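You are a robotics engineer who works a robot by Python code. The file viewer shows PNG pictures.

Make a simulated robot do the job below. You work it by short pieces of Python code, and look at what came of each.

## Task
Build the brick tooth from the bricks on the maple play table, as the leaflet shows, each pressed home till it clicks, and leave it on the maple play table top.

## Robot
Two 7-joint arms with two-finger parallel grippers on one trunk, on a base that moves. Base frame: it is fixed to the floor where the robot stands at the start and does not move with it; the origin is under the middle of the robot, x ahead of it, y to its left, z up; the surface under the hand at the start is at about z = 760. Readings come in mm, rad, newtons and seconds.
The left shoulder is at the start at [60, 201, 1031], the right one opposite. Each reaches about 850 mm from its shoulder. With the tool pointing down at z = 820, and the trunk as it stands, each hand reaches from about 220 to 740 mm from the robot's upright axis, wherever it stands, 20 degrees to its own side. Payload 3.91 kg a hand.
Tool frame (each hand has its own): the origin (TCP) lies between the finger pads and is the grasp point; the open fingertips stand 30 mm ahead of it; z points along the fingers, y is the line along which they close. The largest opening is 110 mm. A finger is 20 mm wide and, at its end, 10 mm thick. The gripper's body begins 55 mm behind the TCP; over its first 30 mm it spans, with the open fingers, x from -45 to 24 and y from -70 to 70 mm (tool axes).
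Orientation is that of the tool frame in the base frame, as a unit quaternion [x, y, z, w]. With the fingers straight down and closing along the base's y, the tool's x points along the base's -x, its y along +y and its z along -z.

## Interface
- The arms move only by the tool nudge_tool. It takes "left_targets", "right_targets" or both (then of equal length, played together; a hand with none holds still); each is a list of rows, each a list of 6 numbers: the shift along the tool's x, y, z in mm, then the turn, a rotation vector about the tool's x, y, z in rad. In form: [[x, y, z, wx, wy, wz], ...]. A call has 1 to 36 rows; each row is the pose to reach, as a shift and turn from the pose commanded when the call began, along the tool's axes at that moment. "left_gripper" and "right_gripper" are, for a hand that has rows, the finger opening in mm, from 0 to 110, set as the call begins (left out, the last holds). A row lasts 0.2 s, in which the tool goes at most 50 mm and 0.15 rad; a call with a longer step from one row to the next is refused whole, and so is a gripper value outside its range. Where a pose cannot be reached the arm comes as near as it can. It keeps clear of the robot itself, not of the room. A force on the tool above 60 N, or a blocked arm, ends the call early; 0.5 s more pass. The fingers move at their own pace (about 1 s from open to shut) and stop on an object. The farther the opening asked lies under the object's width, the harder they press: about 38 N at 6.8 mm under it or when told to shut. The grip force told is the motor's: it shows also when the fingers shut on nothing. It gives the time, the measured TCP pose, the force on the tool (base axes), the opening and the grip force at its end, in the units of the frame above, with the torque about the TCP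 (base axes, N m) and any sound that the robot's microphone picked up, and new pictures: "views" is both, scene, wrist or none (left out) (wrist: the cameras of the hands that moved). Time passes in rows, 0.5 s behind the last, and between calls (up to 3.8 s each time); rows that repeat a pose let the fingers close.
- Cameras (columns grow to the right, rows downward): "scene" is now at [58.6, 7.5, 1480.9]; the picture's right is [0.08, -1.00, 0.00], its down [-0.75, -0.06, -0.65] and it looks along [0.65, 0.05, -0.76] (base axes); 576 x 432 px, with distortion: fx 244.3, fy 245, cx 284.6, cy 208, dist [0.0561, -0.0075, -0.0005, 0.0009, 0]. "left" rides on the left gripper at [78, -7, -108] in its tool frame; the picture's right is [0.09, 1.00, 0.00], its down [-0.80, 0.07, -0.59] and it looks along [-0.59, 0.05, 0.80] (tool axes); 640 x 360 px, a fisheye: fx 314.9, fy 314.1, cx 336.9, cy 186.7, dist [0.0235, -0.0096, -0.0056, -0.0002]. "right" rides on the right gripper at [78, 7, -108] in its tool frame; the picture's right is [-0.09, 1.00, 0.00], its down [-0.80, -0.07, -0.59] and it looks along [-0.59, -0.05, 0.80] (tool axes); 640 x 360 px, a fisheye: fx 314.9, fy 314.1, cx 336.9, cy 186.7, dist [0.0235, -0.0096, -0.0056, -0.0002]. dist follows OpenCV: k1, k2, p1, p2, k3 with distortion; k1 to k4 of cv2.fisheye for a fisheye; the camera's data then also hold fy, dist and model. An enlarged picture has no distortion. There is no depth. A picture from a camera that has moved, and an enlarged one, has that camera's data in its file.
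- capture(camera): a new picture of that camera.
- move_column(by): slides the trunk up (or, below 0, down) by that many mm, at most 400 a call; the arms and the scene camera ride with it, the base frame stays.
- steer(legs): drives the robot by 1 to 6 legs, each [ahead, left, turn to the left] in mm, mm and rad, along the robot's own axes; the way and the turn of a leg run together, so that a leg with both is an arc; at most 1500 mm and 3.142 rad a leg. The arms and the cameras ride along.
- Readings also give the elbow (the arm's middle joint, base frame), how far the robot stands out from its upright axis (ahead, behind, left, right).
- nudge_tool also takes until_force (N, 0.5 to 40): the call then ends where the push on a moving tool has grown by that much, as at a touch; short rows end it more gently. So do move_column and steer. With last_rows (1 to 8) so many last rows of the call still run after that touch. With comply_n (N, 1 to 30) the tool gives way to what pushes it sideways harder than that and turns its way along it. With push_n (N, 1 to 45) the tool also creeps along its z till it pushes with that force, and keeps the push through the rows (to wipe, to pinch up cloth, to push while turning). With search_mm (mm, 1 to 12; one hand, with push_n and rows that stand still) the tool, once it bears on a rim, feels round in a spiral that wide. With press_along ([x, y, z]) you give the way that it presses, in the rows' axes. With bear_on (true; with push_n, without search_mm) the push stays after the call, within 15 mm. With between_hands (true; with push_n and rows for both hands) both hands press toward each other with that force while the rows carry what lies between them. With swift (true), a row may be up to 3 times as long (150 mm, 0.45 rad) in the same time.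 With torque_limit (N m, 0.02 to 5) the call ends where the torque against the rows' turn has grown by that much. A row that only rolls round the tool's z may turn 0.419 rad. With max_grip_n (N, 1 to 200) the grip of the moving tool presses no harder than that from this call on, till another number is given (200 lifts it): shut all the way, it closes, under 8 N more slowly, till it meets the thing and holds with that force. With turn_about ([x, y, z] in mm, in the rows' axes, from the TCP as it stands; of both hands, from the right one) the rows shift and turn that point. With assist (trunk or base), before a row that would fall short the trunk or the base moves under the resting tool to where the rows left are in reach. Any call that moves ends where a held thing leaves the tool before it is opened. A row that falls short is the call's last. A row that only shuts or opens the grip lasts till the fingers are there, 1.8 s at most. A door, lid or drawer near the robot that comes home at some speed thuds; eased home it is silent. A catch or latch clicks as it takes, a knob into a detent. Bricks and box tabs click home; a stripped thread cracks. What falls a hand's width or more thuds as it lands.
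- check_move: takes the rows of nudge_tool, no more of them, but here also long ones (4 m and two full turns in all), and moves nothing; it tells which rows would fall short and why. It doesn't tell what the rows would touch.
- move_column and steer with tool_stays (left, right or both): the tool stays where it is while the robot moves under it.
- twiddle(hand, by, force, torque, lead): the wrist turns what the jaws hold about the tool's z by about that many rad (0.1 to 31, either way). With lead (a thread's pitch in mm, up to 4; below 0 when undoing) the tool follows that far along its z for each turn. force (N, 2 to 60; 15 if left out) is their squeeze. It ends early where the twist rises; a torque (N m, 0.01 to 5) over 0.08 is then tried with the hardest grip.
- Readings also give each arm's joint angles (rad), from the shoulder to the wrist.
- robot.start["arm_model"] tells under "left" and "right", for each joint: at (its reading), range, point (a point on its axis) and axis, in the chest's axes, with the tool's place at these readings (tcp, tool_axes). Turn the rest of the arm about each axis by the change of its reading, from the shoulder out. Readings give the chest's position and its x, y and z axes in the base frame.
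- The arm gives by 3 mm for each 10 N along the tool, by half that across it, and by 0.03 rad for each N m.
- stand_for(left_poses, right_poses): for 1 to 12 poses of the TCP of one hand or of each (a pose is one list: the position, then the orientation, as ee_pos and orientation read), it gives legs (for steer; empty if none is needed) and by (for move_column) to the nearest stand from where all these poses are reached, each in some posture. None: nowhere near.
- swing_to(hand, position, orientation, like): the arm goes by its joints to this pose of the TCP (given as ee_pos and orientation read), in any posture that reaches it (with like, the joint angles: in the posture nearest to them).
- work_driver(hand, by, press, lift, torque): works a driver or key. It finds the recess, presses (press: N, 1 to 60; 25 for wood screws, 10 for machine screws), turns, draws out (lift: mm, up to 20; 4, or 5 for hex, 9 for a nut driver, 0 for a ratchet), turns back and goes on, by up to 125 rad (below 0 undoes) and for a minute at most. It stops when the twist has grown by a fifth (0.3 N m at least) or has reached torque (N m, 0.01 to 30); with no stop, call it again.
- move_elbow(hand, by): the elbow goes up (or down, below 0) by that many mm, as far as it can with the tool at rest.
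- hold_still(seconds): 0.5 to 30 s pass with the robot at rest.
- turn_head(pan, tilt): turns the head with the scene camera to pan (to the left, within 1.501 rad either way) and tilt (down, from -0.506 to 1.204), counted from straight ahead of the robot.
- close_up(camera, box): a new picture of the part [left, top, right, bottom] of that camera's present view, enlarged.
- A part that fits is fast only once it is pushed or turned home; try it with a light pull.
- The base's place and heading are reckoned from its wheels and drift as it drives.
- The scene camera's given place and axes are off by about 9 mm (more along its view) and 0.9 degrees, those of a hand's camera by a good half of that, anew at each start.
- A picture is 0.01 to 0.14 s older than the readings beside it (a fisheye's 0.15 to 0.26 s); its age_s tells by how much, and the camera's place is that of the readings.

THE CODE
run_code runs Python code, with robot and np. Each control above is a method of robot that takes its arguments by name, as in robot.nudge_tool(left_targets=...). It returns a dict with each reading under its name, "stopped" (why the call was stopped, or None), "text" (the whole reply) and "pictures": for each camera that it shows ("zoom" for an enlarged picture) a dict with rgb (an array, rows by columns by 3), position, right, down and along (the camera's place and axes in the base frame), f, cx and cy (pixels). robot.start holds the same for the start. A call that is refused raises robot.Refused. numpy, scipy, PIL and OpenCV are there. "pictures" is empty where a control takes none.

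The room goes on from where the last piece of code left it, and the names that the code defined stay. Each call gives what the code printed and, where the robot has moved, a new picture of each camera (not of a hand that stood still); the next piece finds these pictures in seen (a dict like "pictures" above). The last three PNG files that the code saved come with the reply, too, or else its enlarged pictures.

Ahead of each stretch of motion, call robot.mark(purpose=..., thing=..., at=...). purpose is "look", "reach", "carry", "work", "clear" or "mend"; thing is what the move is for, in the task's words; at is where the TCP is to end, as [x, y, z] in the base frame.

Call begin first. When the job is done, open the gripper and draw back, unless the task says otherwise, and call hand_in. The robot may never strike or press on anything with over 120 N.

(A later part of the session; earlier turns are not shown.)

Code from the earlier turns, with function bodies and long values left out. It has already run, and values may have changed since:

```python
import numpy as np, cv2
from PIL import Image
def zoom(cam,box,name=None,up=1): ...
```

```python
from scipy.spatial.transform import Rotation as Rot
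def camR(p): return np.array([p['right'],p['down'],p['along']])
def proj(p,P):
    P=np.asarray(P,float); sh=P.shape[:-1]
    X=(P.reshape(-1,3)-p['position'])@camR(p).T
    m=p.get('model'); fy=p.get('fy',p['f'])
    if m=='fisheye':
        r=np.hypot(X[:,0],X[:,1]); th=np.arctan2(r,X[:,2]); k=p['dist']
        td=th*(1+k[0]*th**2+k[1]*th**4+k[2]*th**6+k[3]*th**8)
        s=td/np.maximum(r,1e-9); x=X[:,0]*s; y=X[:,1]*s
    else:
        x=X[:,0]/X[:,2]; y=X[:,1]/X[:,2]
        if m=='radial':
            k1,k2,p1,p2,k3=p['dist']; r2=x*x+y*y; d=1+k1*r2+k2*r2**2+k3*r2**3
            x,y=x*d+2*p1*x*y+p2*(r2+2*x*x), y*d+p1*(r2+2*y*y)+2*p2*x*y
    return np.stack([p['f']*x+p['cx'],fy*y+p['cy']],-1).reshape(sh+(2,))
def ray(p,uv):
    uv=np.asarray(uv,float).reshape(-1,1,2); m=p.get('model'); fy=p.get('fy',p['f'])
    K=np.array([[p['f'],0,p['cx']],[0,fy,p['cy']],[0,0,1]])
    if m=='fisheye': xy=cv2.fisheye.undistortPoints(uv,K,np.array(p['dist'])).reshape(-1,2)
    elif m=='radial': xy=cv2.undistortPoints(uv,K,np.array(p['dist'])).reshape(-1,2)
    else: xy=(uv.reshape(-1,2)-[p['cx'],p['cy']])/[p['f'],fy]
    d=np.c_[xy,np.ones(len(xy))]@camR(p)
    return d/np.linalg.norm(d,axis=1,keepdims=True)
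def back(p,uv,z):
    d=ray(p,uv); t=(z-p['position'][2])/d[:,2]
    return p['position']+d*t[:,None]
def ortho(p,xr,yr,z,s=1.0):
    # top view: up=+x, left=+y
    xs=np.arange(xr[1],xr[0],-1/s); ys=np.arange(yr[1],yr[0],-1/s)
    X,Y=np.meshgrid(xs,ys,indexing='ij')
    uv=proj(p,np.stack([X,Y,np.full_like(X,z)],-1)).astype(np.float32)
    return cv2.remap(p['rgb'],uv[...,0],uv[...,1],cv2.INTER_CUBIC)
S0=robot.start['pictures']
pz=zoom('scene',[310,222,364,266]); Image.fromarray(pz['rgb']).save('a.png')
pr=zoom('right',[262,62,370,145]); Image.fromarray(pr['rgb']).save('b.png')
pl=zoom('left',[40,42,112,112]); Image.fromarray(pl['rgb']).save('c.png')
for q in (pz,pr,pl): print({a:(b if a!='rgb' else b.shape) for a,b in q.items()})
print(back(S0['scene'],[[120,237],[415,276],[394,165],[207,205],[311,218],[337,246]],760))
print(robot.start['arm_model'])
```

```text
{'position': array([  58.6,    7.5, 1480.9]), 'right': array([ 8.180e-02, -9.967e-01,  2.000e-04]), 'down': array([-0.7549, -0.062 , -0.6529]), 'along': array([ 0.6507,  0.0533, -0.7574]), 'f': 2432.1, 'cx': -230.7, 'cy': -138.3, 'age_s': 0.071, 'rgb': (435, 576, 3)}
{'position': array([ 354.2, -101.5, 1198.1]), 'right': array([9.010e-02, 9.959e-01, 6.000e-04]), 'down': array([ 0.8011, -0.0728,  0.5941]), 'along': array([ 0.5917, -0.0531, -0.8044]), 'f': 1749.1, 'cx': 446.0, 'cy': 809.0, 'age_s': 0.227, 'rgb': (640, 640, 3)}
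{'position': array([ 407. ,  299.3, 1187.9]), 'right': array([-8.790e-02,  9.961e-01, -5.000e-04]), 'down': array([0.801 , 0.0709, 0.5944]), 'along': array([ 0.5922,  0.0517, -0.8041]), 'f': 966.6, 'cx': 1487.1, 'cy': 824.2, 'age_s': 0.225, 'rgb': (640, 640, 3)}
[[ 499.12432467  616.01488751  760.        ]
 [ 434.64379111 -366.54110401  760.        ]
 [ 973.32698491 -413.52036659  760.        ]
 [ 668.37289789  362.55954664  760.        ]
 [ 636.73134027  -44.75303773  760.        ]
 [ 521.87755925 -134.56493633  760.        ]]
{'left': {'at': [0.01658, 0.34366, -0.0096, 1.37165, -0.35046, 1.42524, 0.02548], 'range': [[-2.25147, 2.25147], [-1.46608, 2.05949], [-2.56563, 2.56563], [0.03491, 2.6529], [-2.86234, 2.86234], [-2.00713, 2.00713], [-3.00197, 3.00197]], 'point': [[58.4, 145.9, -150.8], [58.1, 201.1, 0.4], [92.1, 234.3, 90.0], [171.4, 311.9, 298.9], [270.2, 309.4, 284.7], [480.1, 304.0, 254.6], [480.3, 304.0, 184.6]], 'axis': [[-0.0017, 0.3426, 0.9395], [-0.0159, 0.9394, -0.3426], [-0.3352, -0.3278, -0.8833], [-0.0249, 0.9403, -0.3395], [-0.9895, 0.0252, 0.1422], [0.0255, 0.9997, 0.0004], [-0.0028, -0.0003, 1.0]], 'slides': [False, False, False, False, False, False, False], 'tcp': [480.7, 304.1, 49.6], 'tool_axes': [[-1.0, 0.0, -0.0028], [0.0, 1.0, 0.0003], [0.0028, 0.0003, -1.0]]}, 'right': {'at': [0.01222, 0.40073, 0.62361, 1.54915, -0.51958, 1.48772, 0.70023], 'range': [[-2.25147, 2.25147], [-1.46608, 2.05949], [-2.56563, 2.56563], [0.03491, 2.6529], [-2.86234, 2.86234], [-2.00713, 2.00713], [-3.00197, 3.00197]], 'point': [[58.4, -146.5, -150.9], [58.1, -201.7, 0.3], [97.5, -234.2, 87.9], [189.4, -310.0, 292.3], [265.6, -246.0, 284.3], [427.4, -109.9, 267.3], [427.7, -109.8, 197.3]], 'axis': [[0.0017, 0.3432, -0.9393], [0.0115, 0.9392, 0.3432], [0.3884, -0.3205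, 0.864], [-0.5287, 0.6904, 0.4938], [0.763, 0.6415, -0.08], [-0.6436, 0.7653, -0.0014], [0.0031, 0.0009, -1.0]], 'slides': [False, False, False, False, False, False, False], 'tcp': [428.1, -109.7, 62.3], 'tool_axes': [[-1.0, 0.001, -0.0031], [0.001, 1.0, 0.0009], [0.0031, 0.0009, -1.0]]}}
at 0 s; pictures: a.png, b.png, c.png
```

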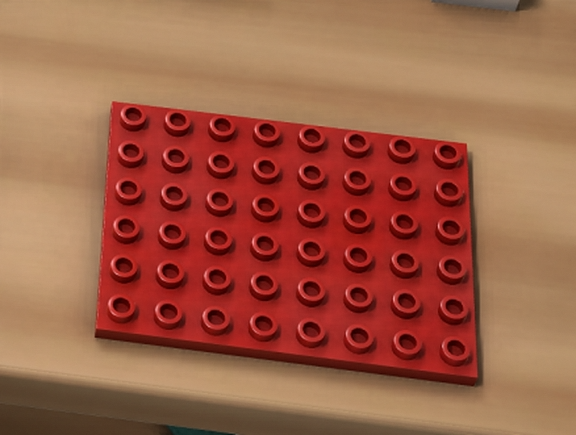

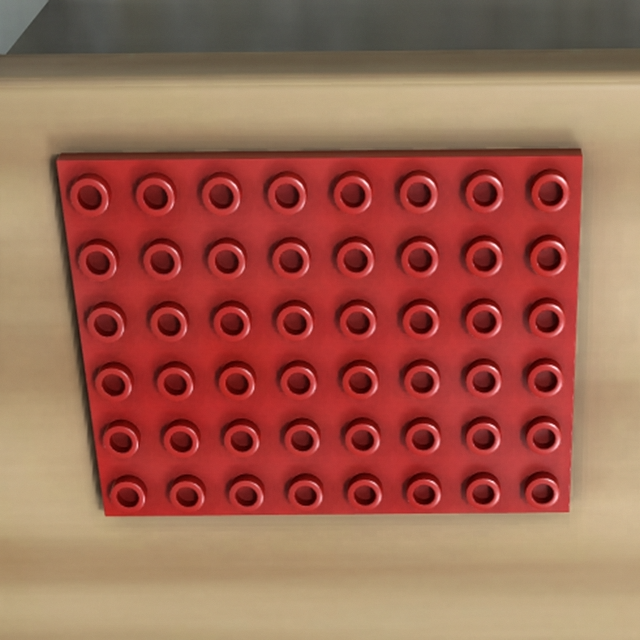

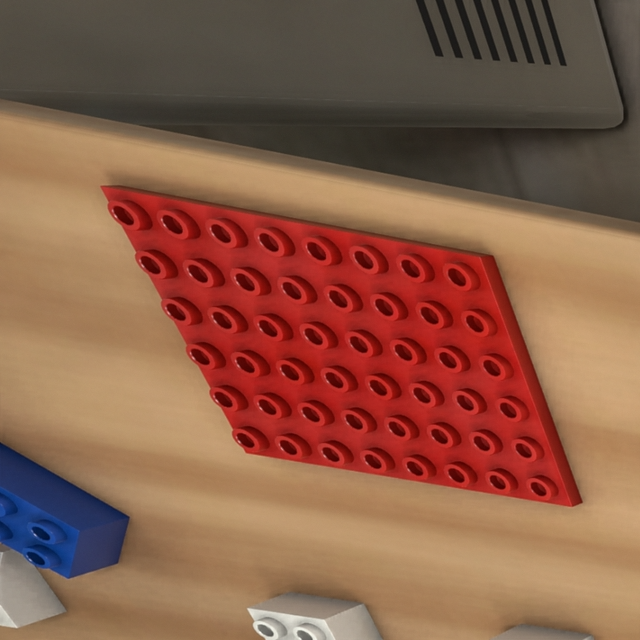

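```python
def tri(obs):
    A=np.zeros((3,3));b=np.zeros(3)
    for p,uv in obs:
        d=ray(p,uv)[0]; M=np.eye(3)-np.outer(d,d); A+=M; b+=M@p['position']
    X=np.linalg.solve(A,b)
    res=[np.linalg.norm(np.cross(X-p['position'],ray(p,uv)[0])) for p,uv in obs]
    return X,res
sc=[(132,116),(447,153),(121,306),(454,349)]
rc=[(542,492),(127,496),(549,190),(89,195)]
lc=[(539,487),(245,439),(456,276),(122,213)]
for i in range(4):
    print(tri([(pz,sc[i]),(pr,rc[i]),(pl,lc[i])]), tri([(pr,rc[i]),(pl,lc[i])]))
for p,c in ((pz,sc),(pr,rc),(pl,lc)):
    for z in (760,770,780):
        W=back(p,c,z); print(z,W.mean(0).round(1),[round(np.linalg.norm(W[a]-W[b])/n,2) for a,b,n in ((0,1,7),(2,3,7),(0,2,5),(1,3,5))], np.degrees(np.arctan2(*(W[0]+W[1]-W[2]-W[3])[[1,0]])).round(2), np.degrees(np.arctan2(*(W[0]-W[1]+W[2]-W[3])[[1,0]])).round(2))
```

```text
(array([567.29105333, -88.72416591, 769.12095419]), [np.float64(9.164620571525944), np.float64(5.8690667060546895), np.float64(5.499499750458836)]) (array([570.31205254, -94.74981878, 767.21775039]), [np.float64(2.5443869740614096), np.float64(2.544386974061241)])
(array([ 556.77429568, -197.82985799,  773.00309892]), [np.float64(8.834597514340947), np.float64(7.124876847704925), np.float64(4.1914374731042585)]) (array([ 560.55983665, -206.65308121,  767.89089829]), [np.float64(2.1381755155109703), np.float64(2.1381755155107736)])
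(array([488.47630707, -83.06449847, 768.05058419]), [np.float64(7.813623851022152), np.float64(5.320729511313407), np.float64(4.681974530910859)]) (array([490.19972092, -88.4065821 , 766.1564205 ]), [np.float64(2.4367849179471808), np.float64(2.436784917947126)])
(array([ 478.29823718, -191.96189892,  771.75177079]), [np.float64(7.866506116811121), np.float64(6.685166145817031), np.float64(3.064138526879055)]) (array([ 480.32778823, -200.11080109,  766.56229584]), [np.float64(1.6485506932056961), np.float64(1.6485506932059462)])
760 [ 525.7 -134.4  760. ] [np.float64(15.91), np.float64(15.83), np.float64(15.72), np.float64(15.84)] -3.77 86.35
770 [ 519.2 -132.4  770. ] [np.float64(15.69), np.float64(15.61), np.float64(15.51), np.float64(15.62)] -3.77 86.35
780 [ 512.8 -130.4  780. ] [np.float64(15.47), np.float64(15.39), np.float64(15.29), np.float64(15.4)] -3.77 86.35
760 [ 525.8 -148.   760. ] [np.float64(16.3), np.float64(16.24), np.float64(16.35), np.float64(16.34)] -4.65 85.43
770 [ 521.9 -146.9  770. ] [np.float64(15.93), np.float64(15.87), np.float64(15.98), np.float64(15.97)] -4.65 85.43
780 [ 517.9 -145.8  780. ] [np.float64(15.55), np.float64(15.5), np.float64(15.6), np.float64(15.6)] -4.65 85.43
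760 [ 529.7 -156.   760. ] [np.float64(16.45), np.float64(16.31), np.float64(16.47), np.float64(16.61)] -5.8 84.77
770 [ 526.8 -145.4  770. ] [np.float64(16.07), np.float64(15.93), np.float64(16.08), np.float64(16.23)] -5.8 84.77
780 [ 523.9 -134.7  780. ] [np.float64(15.68), np.float64(15.55), np.float64(15.7), np.float64(15.84)] -5.8 84.77
at 0 s; pictures: none, as the robot has not moved
```

```python
def grid_img(img,xr,yr,s,step=50):
    img=img.copy()
    for x in range(int(np.ceil(xr[0]/step))*step,int(xr[1]),step):
        r=int((xr[1]-x)*s); cv2.line(img,(0,r),(img.shape[1],r),(0,255,255),1); cv2.putText(img,str(x),(2,r-2),0,0.45,(0,0,0),1)
    for y in range(int(np.ceil(yr[0]/step))*step,int(yr[1]),step):
        c=int((yr[1]-y)*s); cv2.line(img,(c,0),(c,img.shape[0]),(0,255,255),1); cv2.putText(img,str(y),(c+2,12),0,0.45,(0,0,0),1)
    return img
Z0={}
Z0['sL']=zoom('scene',[120,150,260,255]); Z0['sM']=zoom('scene',[200,115,340,255]); Z0['sR']=zoom('scene',[290,160,430,280])
Z0['r1']=zoom('right',[170,60,390,260]); Z0['r2']=zoom('right',[370,80,560,260]); Z0['l1']=zoom('left',[330,80,540,270]); Z0['l2']=zoom('left',[0,40,200,260]);Z0['l3']=zoom('left',[100,60,300,200])
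xr=(400,1050);yr=(-450,650)
Image.fromarray(grid_img(ortho(S0['scene'],xr,yr,779,1.3),xr,yr,1.3)).save('a.png')
Image.fromarray(grid_img(ortho(S0['right'],xr,yr,779,1.3),xr,yr,1.3)).save('b.png')
Image.fromarray(grid_img(ortho(S0['left'],xr,yr,779,1.3),xr,yr,1.3)).save('c.png')
```

```text
at 0 s; pictures: a.png, b.png, c.png
```

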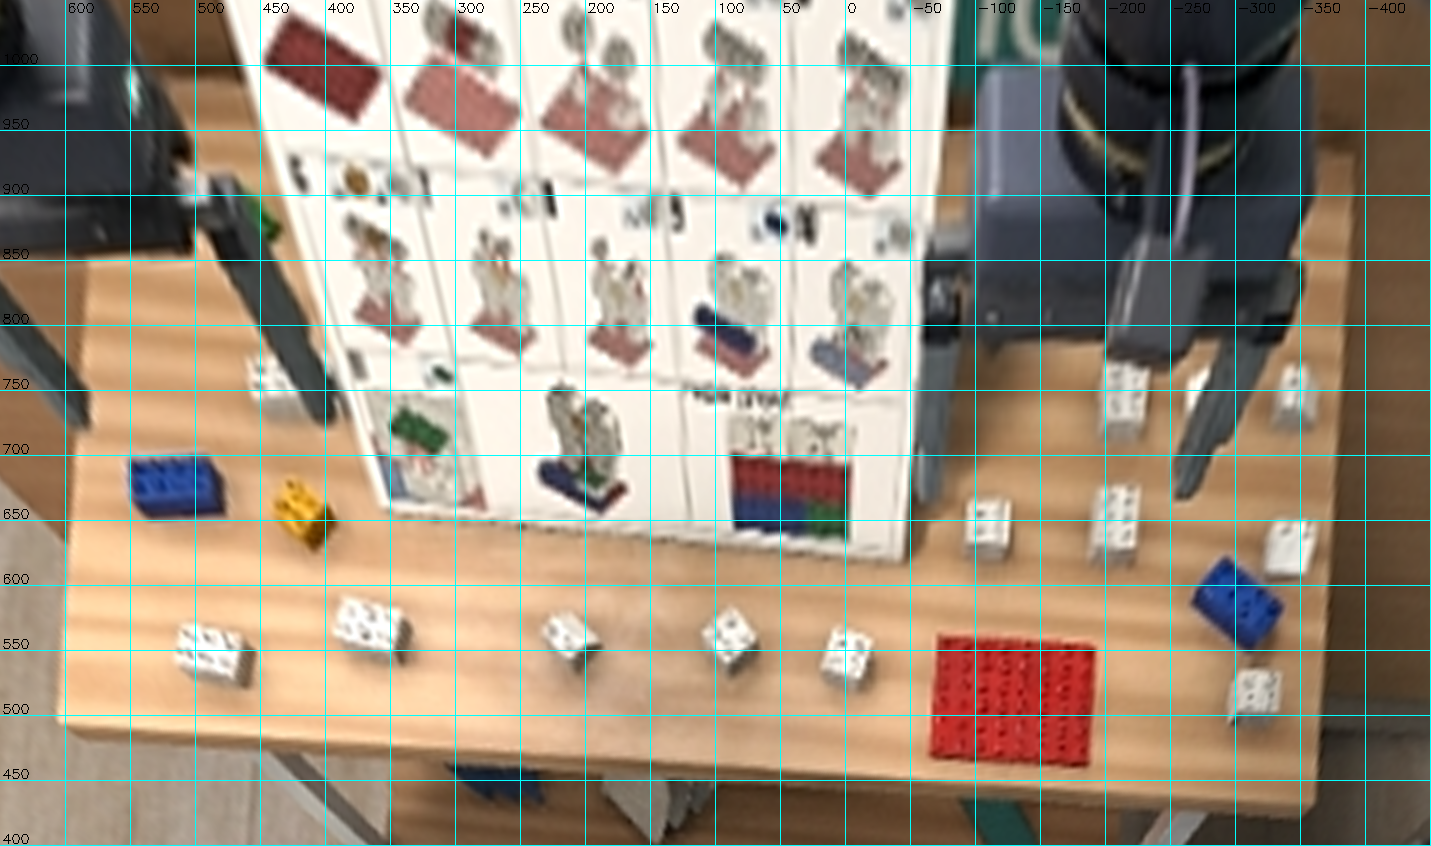

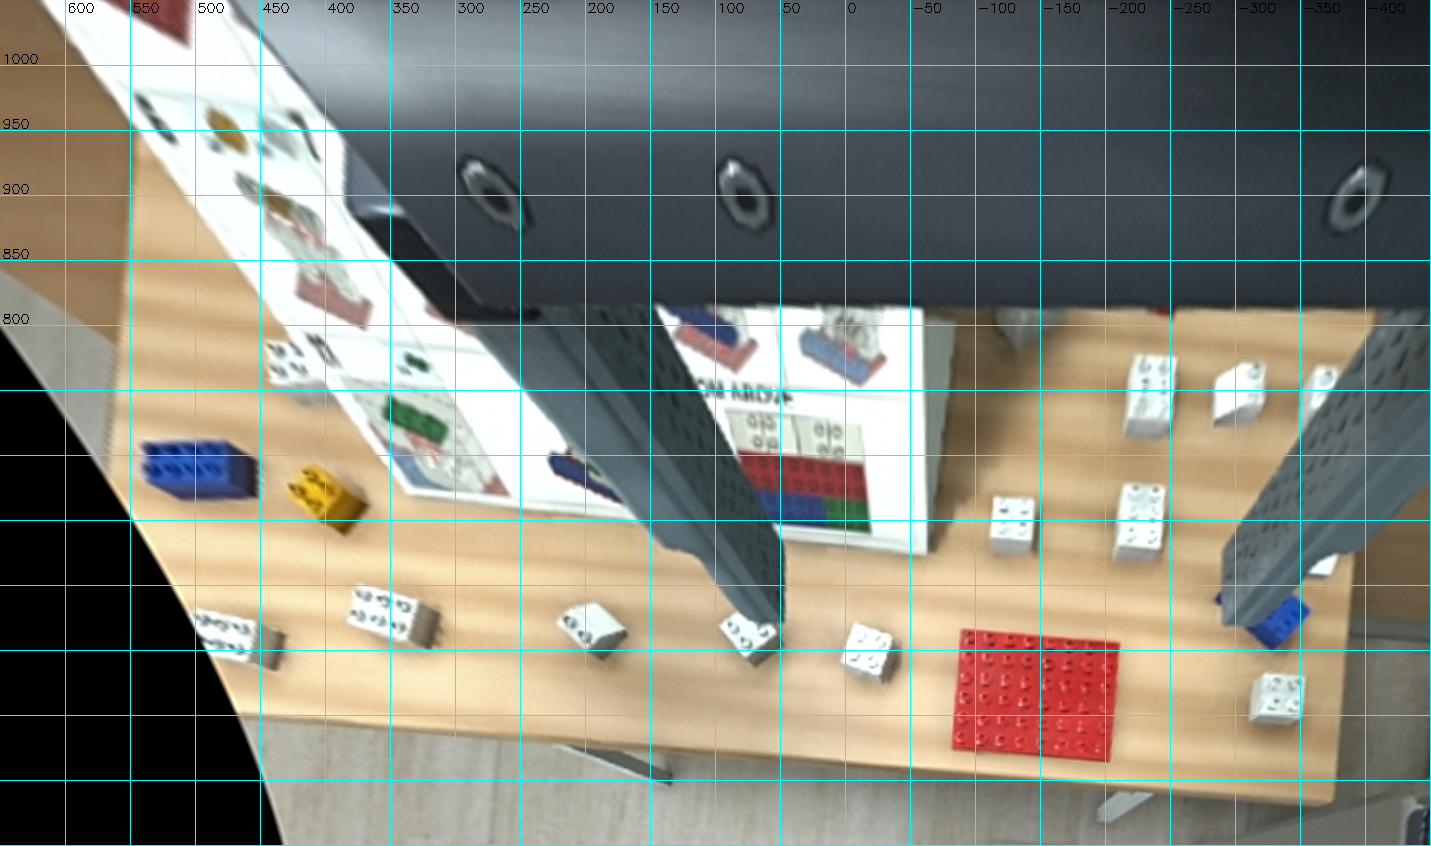

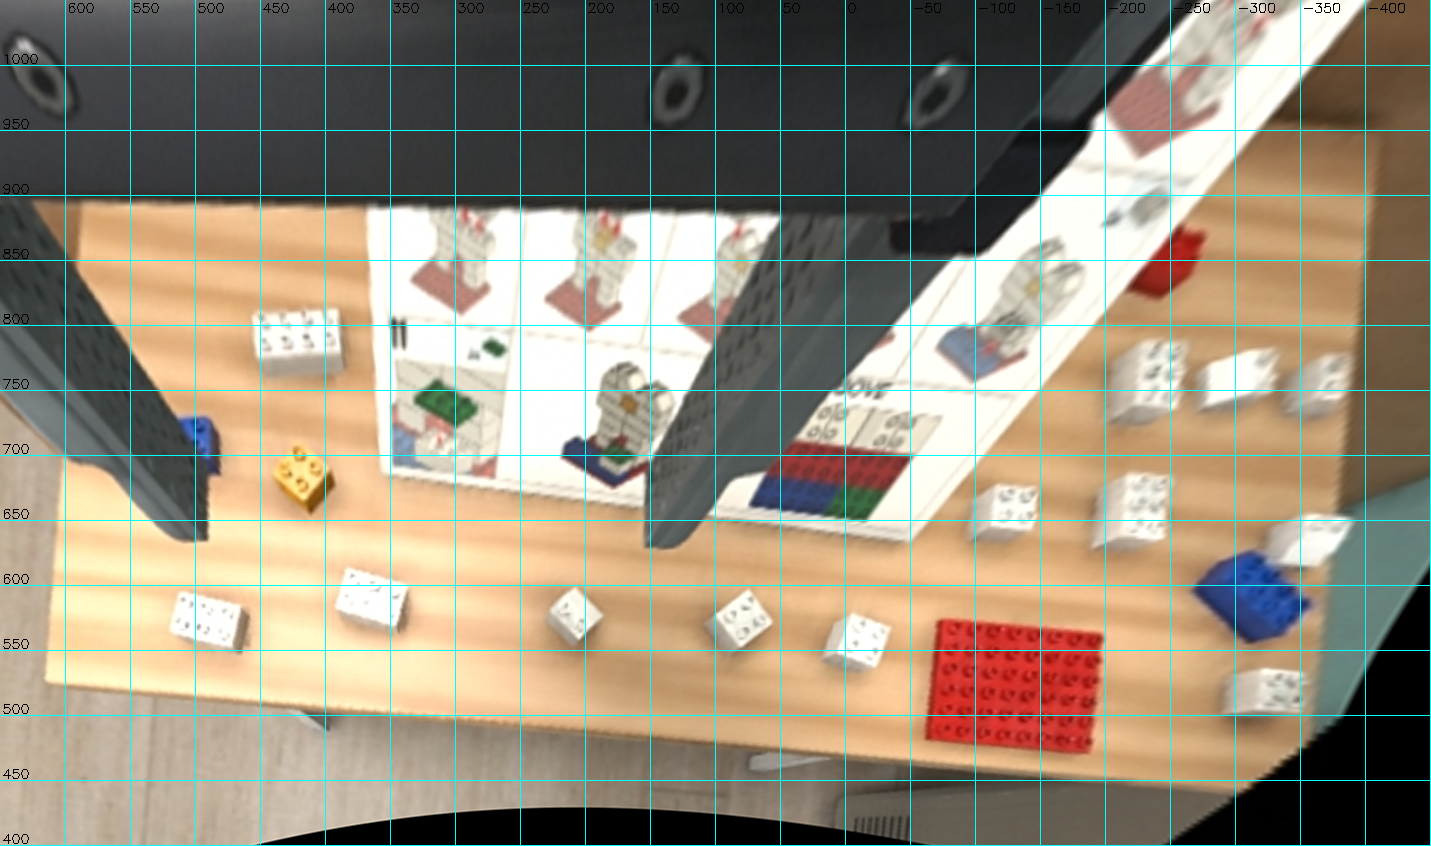

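```python
Z0['lb']=zoom('left',[0,0,320,120],'a.png',1.5)
Z0['rb']=zoom('right',[150,0,560,100],'b.png',1.5)
Z0['sb']=zoom('scene',[120,220,420,400],'c.png',2)
```

```text
at 0 s; pictures: a.png, b.png, c.png
```

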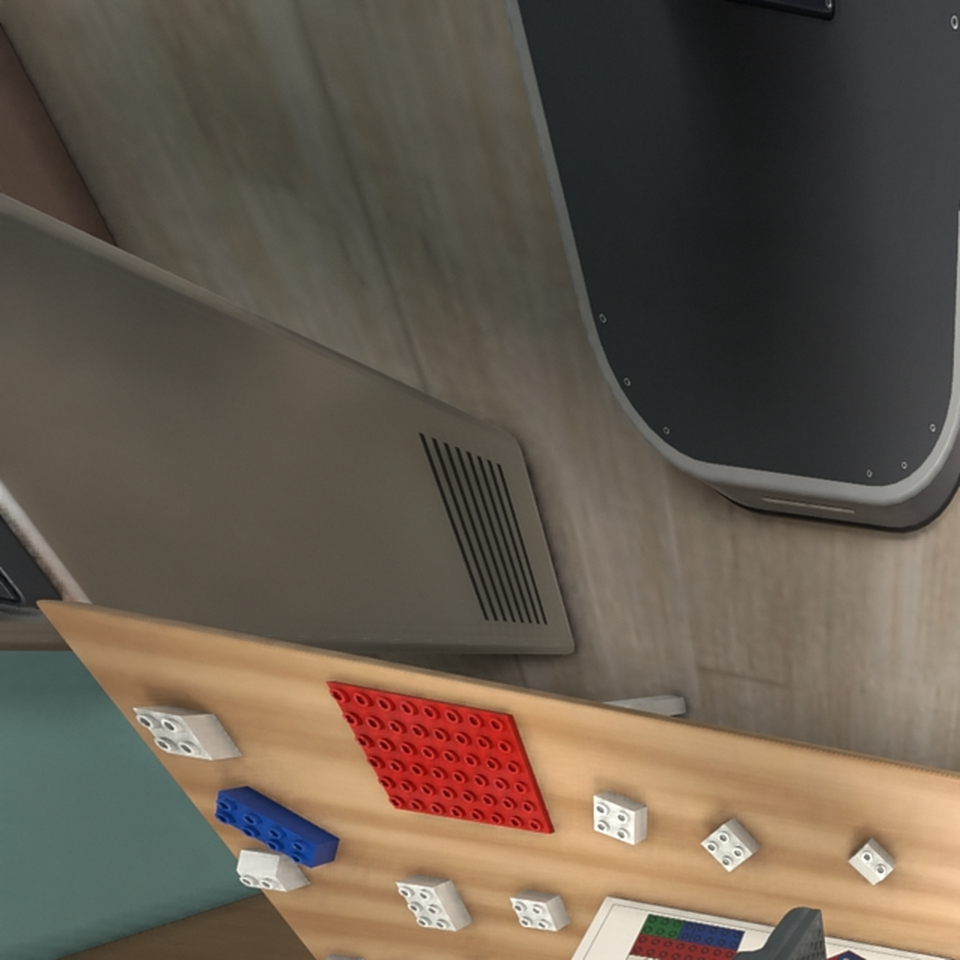

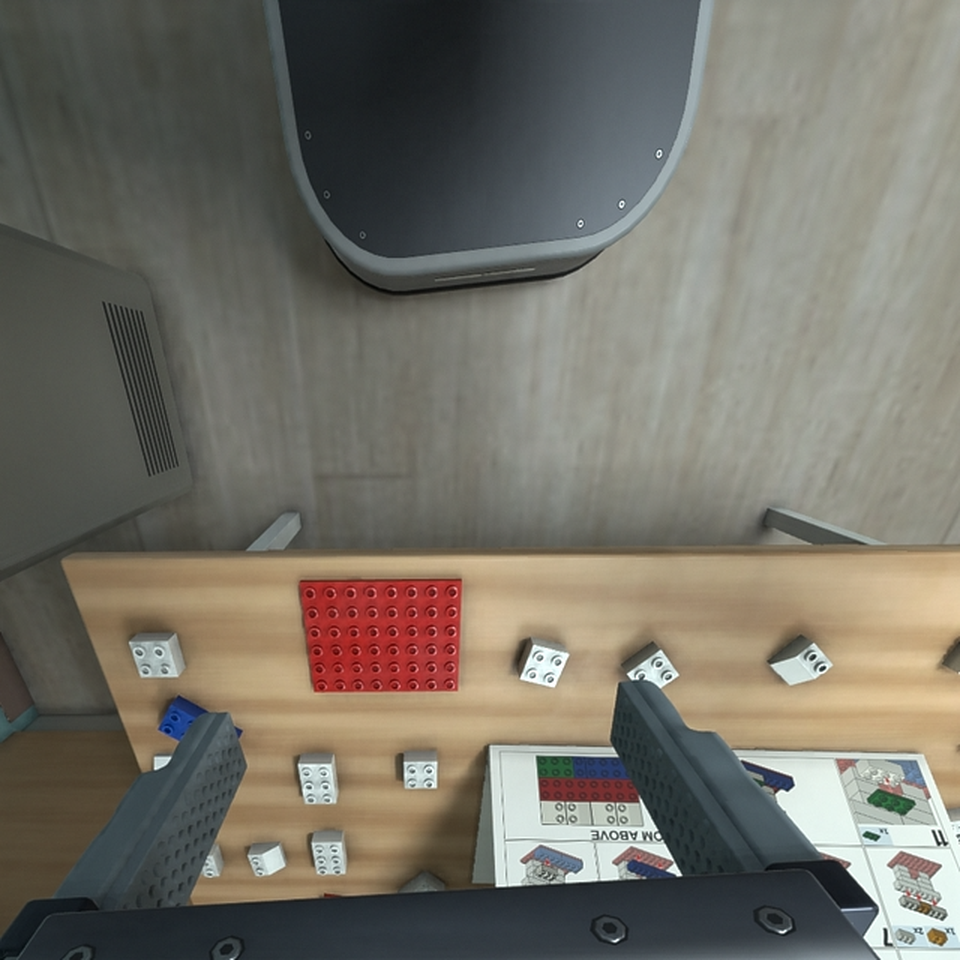

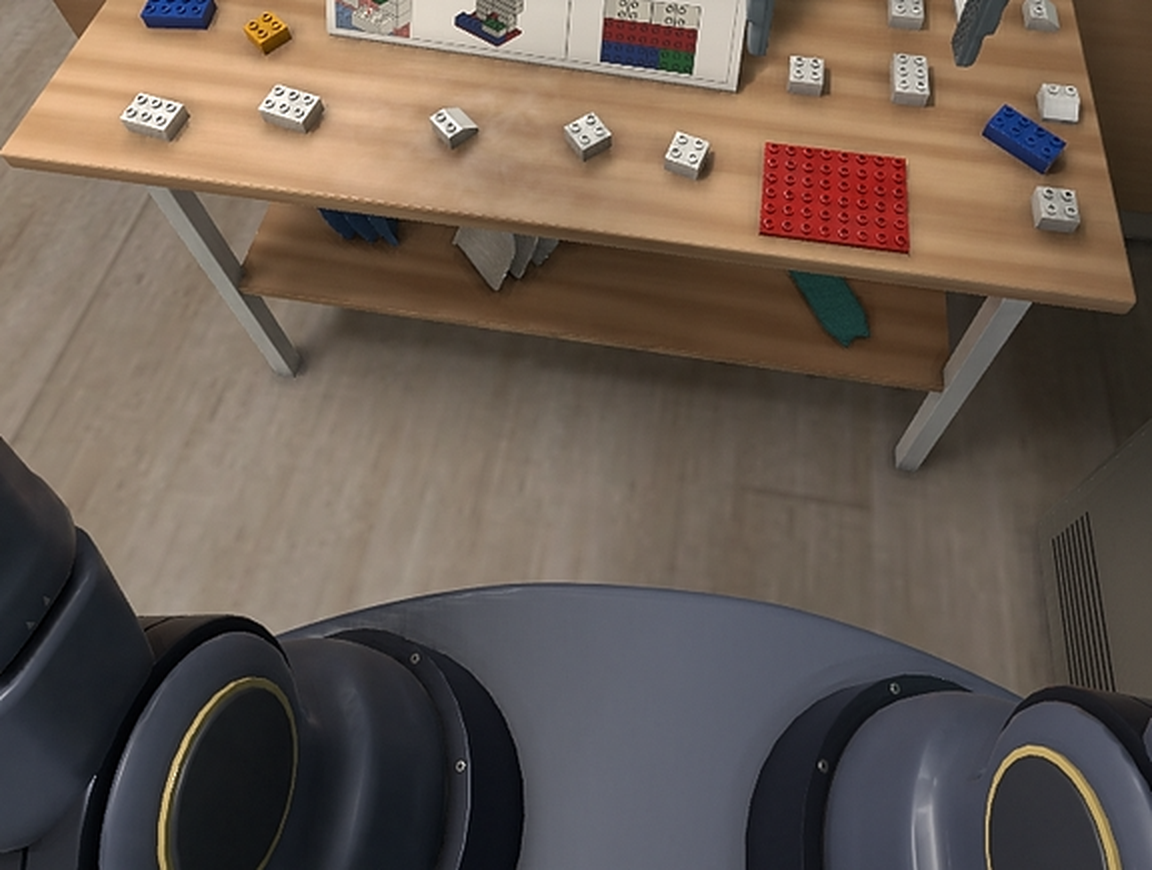

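```python
np.set_printoptions(precision=2,suppress=True,linewidth=150)
rb,lb,sb=Z0['rb'],Z0['lb'],Z0['sb']
f=1/1.5
for a,b in [((362,235),(666,430)),((580,223),(869,473)),((621,204),(904,465)),((308,135),(602,318)),((658,154),(932,428))]:
    print('screw',tri([(rb,np.array(a)*f),(lb,np.array(b)*f)]))
print('base front',back(rb,np.array([[480,288],[400,294],[560,278]])*f,30), back(rb,np.array([[480,269],[400,276]])*f,230))
print('legs',back(rb,np.array([[298,513],[299,528],[768,508],[765,527]])*f,0), back(sb,np.array([[290,375],[905,470]])/2,0))
print('cooler',back(rb,np.array([[192,488],[148,280]])*f,0),back(lb,np.array([[573,652],[520,440]])*f,0))
# shelf front edge
for z in (200,250,300): print(z,back(sb,np.array([[243,290],[942,390]])/2,z))
# leaflet corners
print('leaf TR',tri([(S0['scene'],(322.5,137)),(S0['left'],(66,308))]))
print('leaf TL',tri([(S0['scene'],(205.5,124.5)),(S0['right'],(600,321))]))
print('leaf BR',tri([(S0['scene'],(311,218.5)),(S0['right'],(377,165))]))
print('leaf BL',tri([(S0['scene'],(207,205)),(S0['left'],(358,177))]))
for z in (1000,1050,1100): print('counter',z,back(S0['scene'],[[20,86],[180,100],[330,115],[560,137]],z))
```

```text
screw (array([ 201.13, -161.55,  220.54]), [np.float64(6.006163802650515), np.float64(6.006163802650401)])
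screw (array([216.33, 116.09, 220.28]), [np.float64(7.040882721330855), np.float64(7.040882721330861)])
screw (array([203.78, 166.18, 218.93]), [np.float64(7.061436938122012), np.float64(7.061436938122005)])
screw (array([ 111.71, -212.59,  220.17]), [np.float64(6.272736785676444), np.float64(6.272736785676453)])
screw (array([165.2 , 205.32, 218.42]), [np.float64(7.19787647723527), np.float64(7.197876477235321)])
base front [[ 240.84    6.33   30.  ]
 [ 236.43 -122.04   30.  ]
 [ 240.47  133.17   30.  ]] [[ 241.79  -11.69  230.  ]
 [ 239.06 -116.55  230.  ]]
legs [[ 541.28 -363.44    0.  ]
 [ 568.83 -367.61    0.  ]
 [ 617.18  575.27    0.  ]
 [ 652.73  579.35    0.  ]] [[ 607.22  592.1     0.  ]
 [ 541.56 -360.43    0.  ]]
cooler [[ 478.7  -560.52    0.  ]
 [ 179.46 -530.06    0.  ]] [[ 494.29 -559.8     0.  ]
 [ 195.28 -519.87    0.  ]]
200 [[ 650.49  620.56  200.  ]
 [ 585.06 -371.41  200.  ]]
250 [[ 627.38  596.63  250.  ]
 [ 564.51 -356.62  250.  ]]
300 [[ 604.28  572.69  300.  ]
 [ 543.96 -341.83  300.  ]]
leaf TR (array([ 759.75,  -56.42, 1035.05]), [np.float64(6.452708418640366), np.float64(6.452708418640507)])
leaf TL (array([ 842.22,  353.45, 1009.84]), [np.float64(7.682345237739911), np.float64(7.6823452377400425)])
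leaf BR (array([685.44, -51.64, 691.59]), [np.float64(3.4201446762333925), np.float64(3.4201446762336083)])
leaf BL (array([690.07, 364.7 , 752.38]), [np.float64(12.667856822256457), np.float64(12.667856822256388)])
counter 1000 [[1042.23 1185.62 1000.  ]
 [1012.65  512.69 1000.  ]
 [ 950.05  -92.6  1000.  ]
 [ 842.71 -814.77 1000.  ]]
counter 1050 [[ 939.96 1063.13 1050.  ]
 [ 913.46  460.16 1050.  ]
 [ 857.37  -82.19 1050.  ]
 [ 761.18 -729.28 1050.  ]]
counter 1100 [[ 837.69  940.64 1100.  ]
 [ 814.26  407.64 1100.  ]
 [ 764.68  -71.78 1100.  ]
 [ 679.66 -643.79 1100.  ]]
at 0 s; pictures: none, as the robot has not moved
```

```python
from scipy.optimize import least_squares
AM=robot.start['arm_model']
def fk(hand,q,full=False):
    m=AM[hand]; R=np.eye(3); t=np.zeros(3); pts=[]
    for i in range(7):
        a=np.array(m['axis'][i]); a=a/np.linalg.norm(a); p=np.array(m['point'][i])
        pts.append(R@p+t)
        Ri=Rot.from_rotvec(a*(q[i]-m['at'][i])).as_matrix()
        t=t+R@(p-Ri@p); R=R@Ri
    tcp=R@np.array(m['tcp'])+t; Rt=R@np.array(m['tool_axes']).T
    return (tcp,Rt,np.array(pts)) if full else (tcp,Rt)
def toolR(yaw,tilt=0):
    # yaw (deg) about base z from the start orientation; tilt>0: the hand leans away from its camera side (camera gets on top)
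    R0=np.diag([-1.,1,-1])
    return Rot.from_euler('z',yaw,degrees=True).as_matrix()@R0@Rot.from_euler('y',tilt,degrees=True).as_matrix()
def ik(hand,P,R,chest,q0=None):
    m=AM[hand]; rg=np.array(m['range']); q0=np.array(m['at'] if q0 is None else q0)
    def f(q):
        t,Rt=fk(hand,q); return np.r_[t+chest-P,200*Rot.from_matrix(Rt@R.T).as_rotvec(),0.5*(q-q0)]
    s=least_squares(f,np.clip(q0,rg[:,0]+.06,rg[:,1]-.06),bounds=(rg[:,0]+.05,rg[:,1]-.05))
    return s.x,np.linalg.norm(s.fun[:6])
print(toolR(0,30))
print(fk('right',robot.start['right_joint angles']))
tests=[('right',(850,-245,796),0,0),('right',(850,-245,796),-45,0),('right',(850,-340,796),0,0),('right',(820,-140,796),45,0),
('right',(554,-150,800),85,0),('right',(554,-150,800),-95,0),('right',(554,-150,900),85,0),('right',(554,-150,900),-95,0),
('left',(554,-150,800),85,0),('left',(554,-150,800),-95,0),('left',(554,-150,920),85,0),('left',(554,-150,920),-95,0),
('right',(488,-200,800),-95,45),('left',(492,-90,800),85,45),('left',(700,530,795),90,45),('left',(790,425,796),90,0),('left',(905,455,790),0,-20),('left',(905,455,790),0,0)]
for bx,by in ((180,0),(210,0),(210,40)):
    print(bx,by)
    for h,P,y,t in tests:
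        q,e=ik(h,np.array(P,float),toolR(y,t),np.array([bx+3,by,1030.]))
        print(' ',h,P,y,t,q,round(e,1))
```

```text
[[-0.87  0.   -0.5 ]
 [ 0.    1.    0.  ]
 [ 0.5   0.   -0.87]]
(array([ 428.09, -109.74,   61.91]), array([[-1.,  0.,  0.],
       [ 0.,  1.,  0.],
       [-0.,  0., -1.]]))
180 0
  right (850, -245, 796) 0 0 [ 0.21  1.28  0.4   0.7  -0.77  1.26  0.18] 0.0
  right (850, -245, 796) -45 0 [ 0.18  1.27  0.31  0.7  -0.69  1.24  0.94] 0.0
  right (850, -340, 796) 0 0 [ 0.33  1.29  0.4   0.56 -0.76  1.31 -0.03] 0.0
  right (820, -140, 796) 45 0 [ 0.12  1.26  0.48  0.92 -0.88  1.2  -0.32] 0.0
  right (554, -150, 800) 85 0 [ 0.35  0.82  0.58  2.12 -1.24  0.81 -0.28] 0.0
  right (554, -150, 800) -95 0 [-0.48  0.76 -0.42  2.12 -0.17  0.36  1.98] 0.0
  right (554, -150, 900) 85 0 [ 0.42  0.57  0.81  2.09 -0.92  1.01 -0.5 ] 0.0
  right (554, -150, 900) -95 0 [-0.14  0.44  0.12  2.09 -0.56  0.79  2.34] 0.0
  left (554, -150, 800) 85 0 [-1.1   1.22 -0.43  1.52  0.28  0.74  2.12] 0.0
  left (554, -150, 800) -95 0 [-0.59  1.19  0.3   1.52 -0.74  0.86 -0.31] 0.0
  left (554, -150, 920) 85 0 [-1.09  0.97 -0.37  1.48  0.09  0.99  2.26] 0.0
  left (554, -150, 920) -95 0 [-0.61  0.97  0.38  1.48 -0.6   1.1  -0.4 ] 0.0
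  right (488, -200, 800) -95 45 [1.01 0.71 0.46 2.23 0.2  0.47 0.85] 0.0
  left (492, -90, 800) 85 45 [-0.49  1.01 -0.11  2.14  1.82  0.53  0.12] 0.0
  left (700, 530, 795) 90 45 [0.82 1.41 0.23 0.08 0.1  1.91 0.85] 12.0
  left (790, 425, 796) 90 0 [ 0.28  1.1  -0.27  0.84 -0.09  1.08  1.22] 0.0
  left (905, 455, 790) 0 -20 [ 0.41  1.42  0.08  0.17 -0.27  1.09 -0.41] 0.0
  left (905, 455, 790) 0 0 [ 0.35  1.46 -0.23  0.08 -0.09  1.32 -0.36] 43.7
210 0
  right (850, -245, 796) 0 0 [ 0.25  1.18  0.39  0.93 -0.79  1.16  0.26] 0.0
  right (850, -245, 796) -45 0 [ 0.21  1.17  0.28  0.93 -0.68  1.13  1.01] 0.0
  right (850, -340, 796) 0 0 [ 0.39  1.17  0.4   0.82 -0.77  1.2   0.06] 0.0
  right (820, -140, 796) 45 0 [ 0.15  1.19  0.49  1.11 -0.91  1.13 -0.23] 0.0
  right (554, -150, 800) 85 0 [ 0.35  0.78  0.57  2.22 -1.3   0.78 -0.19] 0.0
  right (554, -150, 800) -95 0 [-0.56  0.75 -0.49  2.22 -0.07  0.29  1.9 ] 0.0
  right (554, -150, 900) 85 0 [ 0.44  0.51  0.83  2.2  -0.9   0.96 -0.46] 0.0
  right (554, -150, 900) -95 0 [-0.13  0.38  0.14  2.2  -0.58  0.76  2.39] 0.0
  left (554, -150, 800) 85 0 [-1.17  1.2  -0.45  1.61  0.33  0.7   2.13] 0.0
  left (554, -150, 800) -95 0 [-0.63  1.17  0.31  1.61 -0.75  0.82 -0.23] 0.0
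  left (554, -150, 920) 85 0 [-1.16  0.94 -0.38  1.57  0.11  0.96  2.3 ] 0.0
  left (554, -150, 920) -95 0 [-0.64  0.94  0.4   1.57 -0.6   1.07 -0.33] 0.0
  right (488, -200, 800) -95 45 [1.09 0.69 0.48 2.31 0.18 0.44 0.8 ] 0.0
  left (492, -90, 800) 85 45 [-0.64  1.03 -0.21  2.22  1.98  0.64  0.03] 0.0
  left (700, 530, 795) 90 45 [0.86 1.34 0.21 0.23 0.1  1.88 0.81] 0.0
  left (790, 425, 796) 90 0 [ 0.25  1.02 -0.33  1.03 -0.05  0.98  1.19] 0.0
  left (905, 455, 790) 0 -20 [ 0.45  1.21  0.09  0.61 -0.3   0.87 -0.36] 0.0
  left (905, 455, 790) 0 0 [ 0.37  1.46 -0.13  0.08 -0.19  1.39 -0.37] 24.1
210 40
  right (850, -245, 796) 0 0 [ 0.31  1.17  0.4   0.9  -0.78  1.17  0.18] 0.0
  right (850, -245, 796) -45 0 [ 0.27  1.16  0.29  0.9  -0.68  1.14  0.93] 0.0
  right (850, -340, 796) 0 0 [ 0.44  1.19  0.41  0.74 -0.76  1.24 -0.04] 0.0
  right (820, -140, 796) 45 0 [ 0.22  1.15  0.49  1.12 -0.91  1.12 -0.29] 0.0
  right (554, -150, 800) 85 0 [ 0.47  0.72  0.56  2.24 -1.29  0.74 -0.32] 0.0
  right (554, -150, 800) -95 0 [-0.43  0.7  -0.5   2.24 -0.13  0.28  1.83] 0.0
  right (554, -150, 900) 85 0 [ 0.56  0.43  0.81  2.21 -0.86  0.92 -0.63] 0.0
  right (554, -150, 900) -95 0 [ 0.01  0.32  0.15  2.21 -0.59  0.76  2.26] 0.0
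  left (554, -150, 800) 85 0 [-1.17  1.26 -0.41  1.47  0.29  0.77  2.23] 0.0
  left (554, -150, 800) -95 0 [-0.7   1.24  0.31  1.47 -0.7   0.88 -0.25] 0.0
  left (554, -150, 920) 85 0 [-1.17  1.02 -0.35  1.43  0.11  1.02  2.35] 0.0
  left (554, -150, 920) -95 0 [-0.72  1.02  0.38  1.43 -0.58  1.12 -0.32] 0.0
  right (488, -200, 800) -95 45 [1.11 0.64 0.38 2.23 0.23 0.58 0.67] 0.0
  left (492, -90, 800) 85 45 [-0.74  1.07 -0.19  2.15  2.03  0.61  0.11] 0.0
  left (700, 530, 795) 90 45 [0.81 1.16 0.05 0.64 0.26 1.65 0.77] 0.0
  left (790, 425, 796) 90 0 [ 0.16  1.   -0.36  1.12 -0.04  0.93  1.25] 0.0
  left (905, 455, 790) 0 -20 [ 0.39  1.17  0.07  0.75 -0.33  0.79 -0.26] 0.0
  left (905, 455, 790) 0 0 [ 0.32  1.47 -0.08  0.08 -0.25  1.42 -0.31] 14.4
at 0 s; pictures: none, as the robot has not moved
```

```python
robot.mark(purpose='reach',thing='bricks on the maple play table',at=[637,-80,1091])
r=robot.steer(legs=[[205,30,0]])
print(r['text'])
ST=r
```

```text
time_s: 2.0
left_ee_pos: [687.4, 333.2, 1078.3]
left_orientation: [0.0, 1.0, 0.0, -0.001]
left_force: [0.0, 0.1, -0.3]
left_wrist_torque: [-0.04, 0.03, 0.01]
left_gripper_width: 109.9
left_gripper_force: 0.0
left_joint angles: [0.017, 0.346, -0.01, 1.368, -0.351, 1.428, 0.024]
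left_elbow: [377.2, 341.7, 1329.0]
right_ee_pos: [635.5, -80.5, 1090.7]
right_orientation: [0.0, 1.0, 0.001, 0.0]
right_force: [-0.8, 0.5, 0.3]
right_wrist_torque: [0.02, -0.01, 0.02]
right_gripper_width: 110.1
right_gripper_force: 0.1
right_joint angles: [0.01, 0.403, 0.623, 1.546, -0.52, 1.489, 0.7]
right_elbow: [394.6, -278.7, 1327.3]
trunk travel left (down, up): [-475.0, 115.0]
robot x, y, heading: [199.8, 27.8, 0.003]
stands out: [531.0, 287.0, 375.0, 387.0]
chest position: [205.3, 29.2, 1029.7]
chest axes: [[1.0, 0.0002, -0.0022], [-0.0002, 1.0, -0.0004], [0.0022, 0.0004, 1.0]]
head pan, tilt: [0.082, 0.857]
at 2 s; pictures: scene, right, left
```

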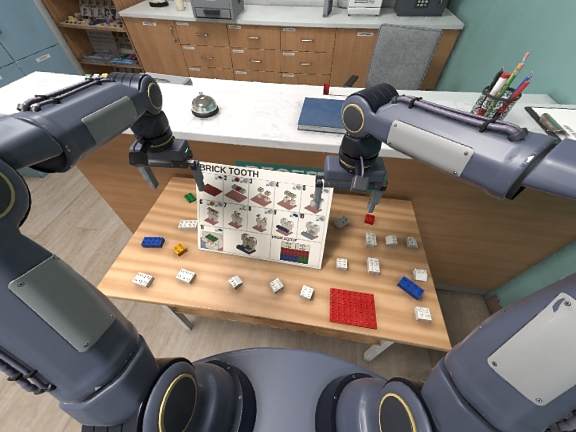

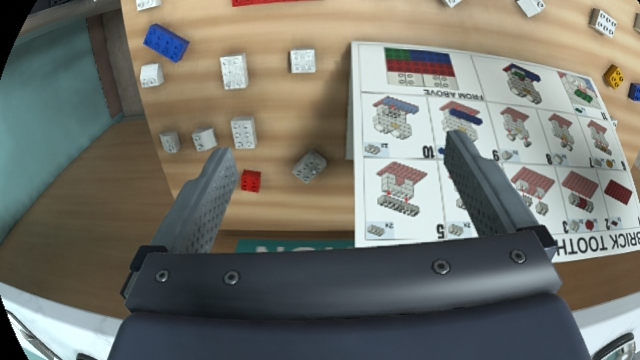

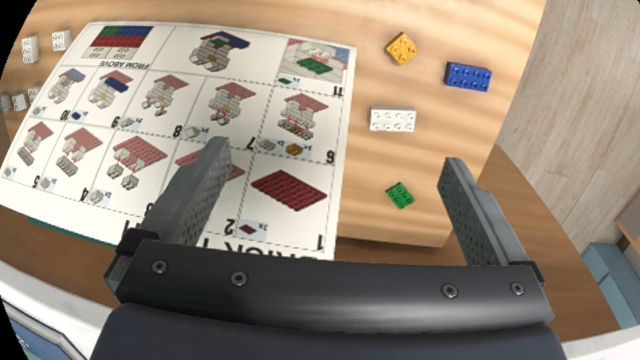

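```python
S1=dict(seen)
Z1={}
Z1['sR']=zoom('scene',[320,175,440,290],'a.png',2)
Z1['r1']=zoom('right',[130,10,360,240],'b.png',1.7)
Z1['l1']=zoom('left',[320,20,540,250],'c.png',1.7)
```

```text
at 2 s; pictures: a.png, b.png, c.png
```

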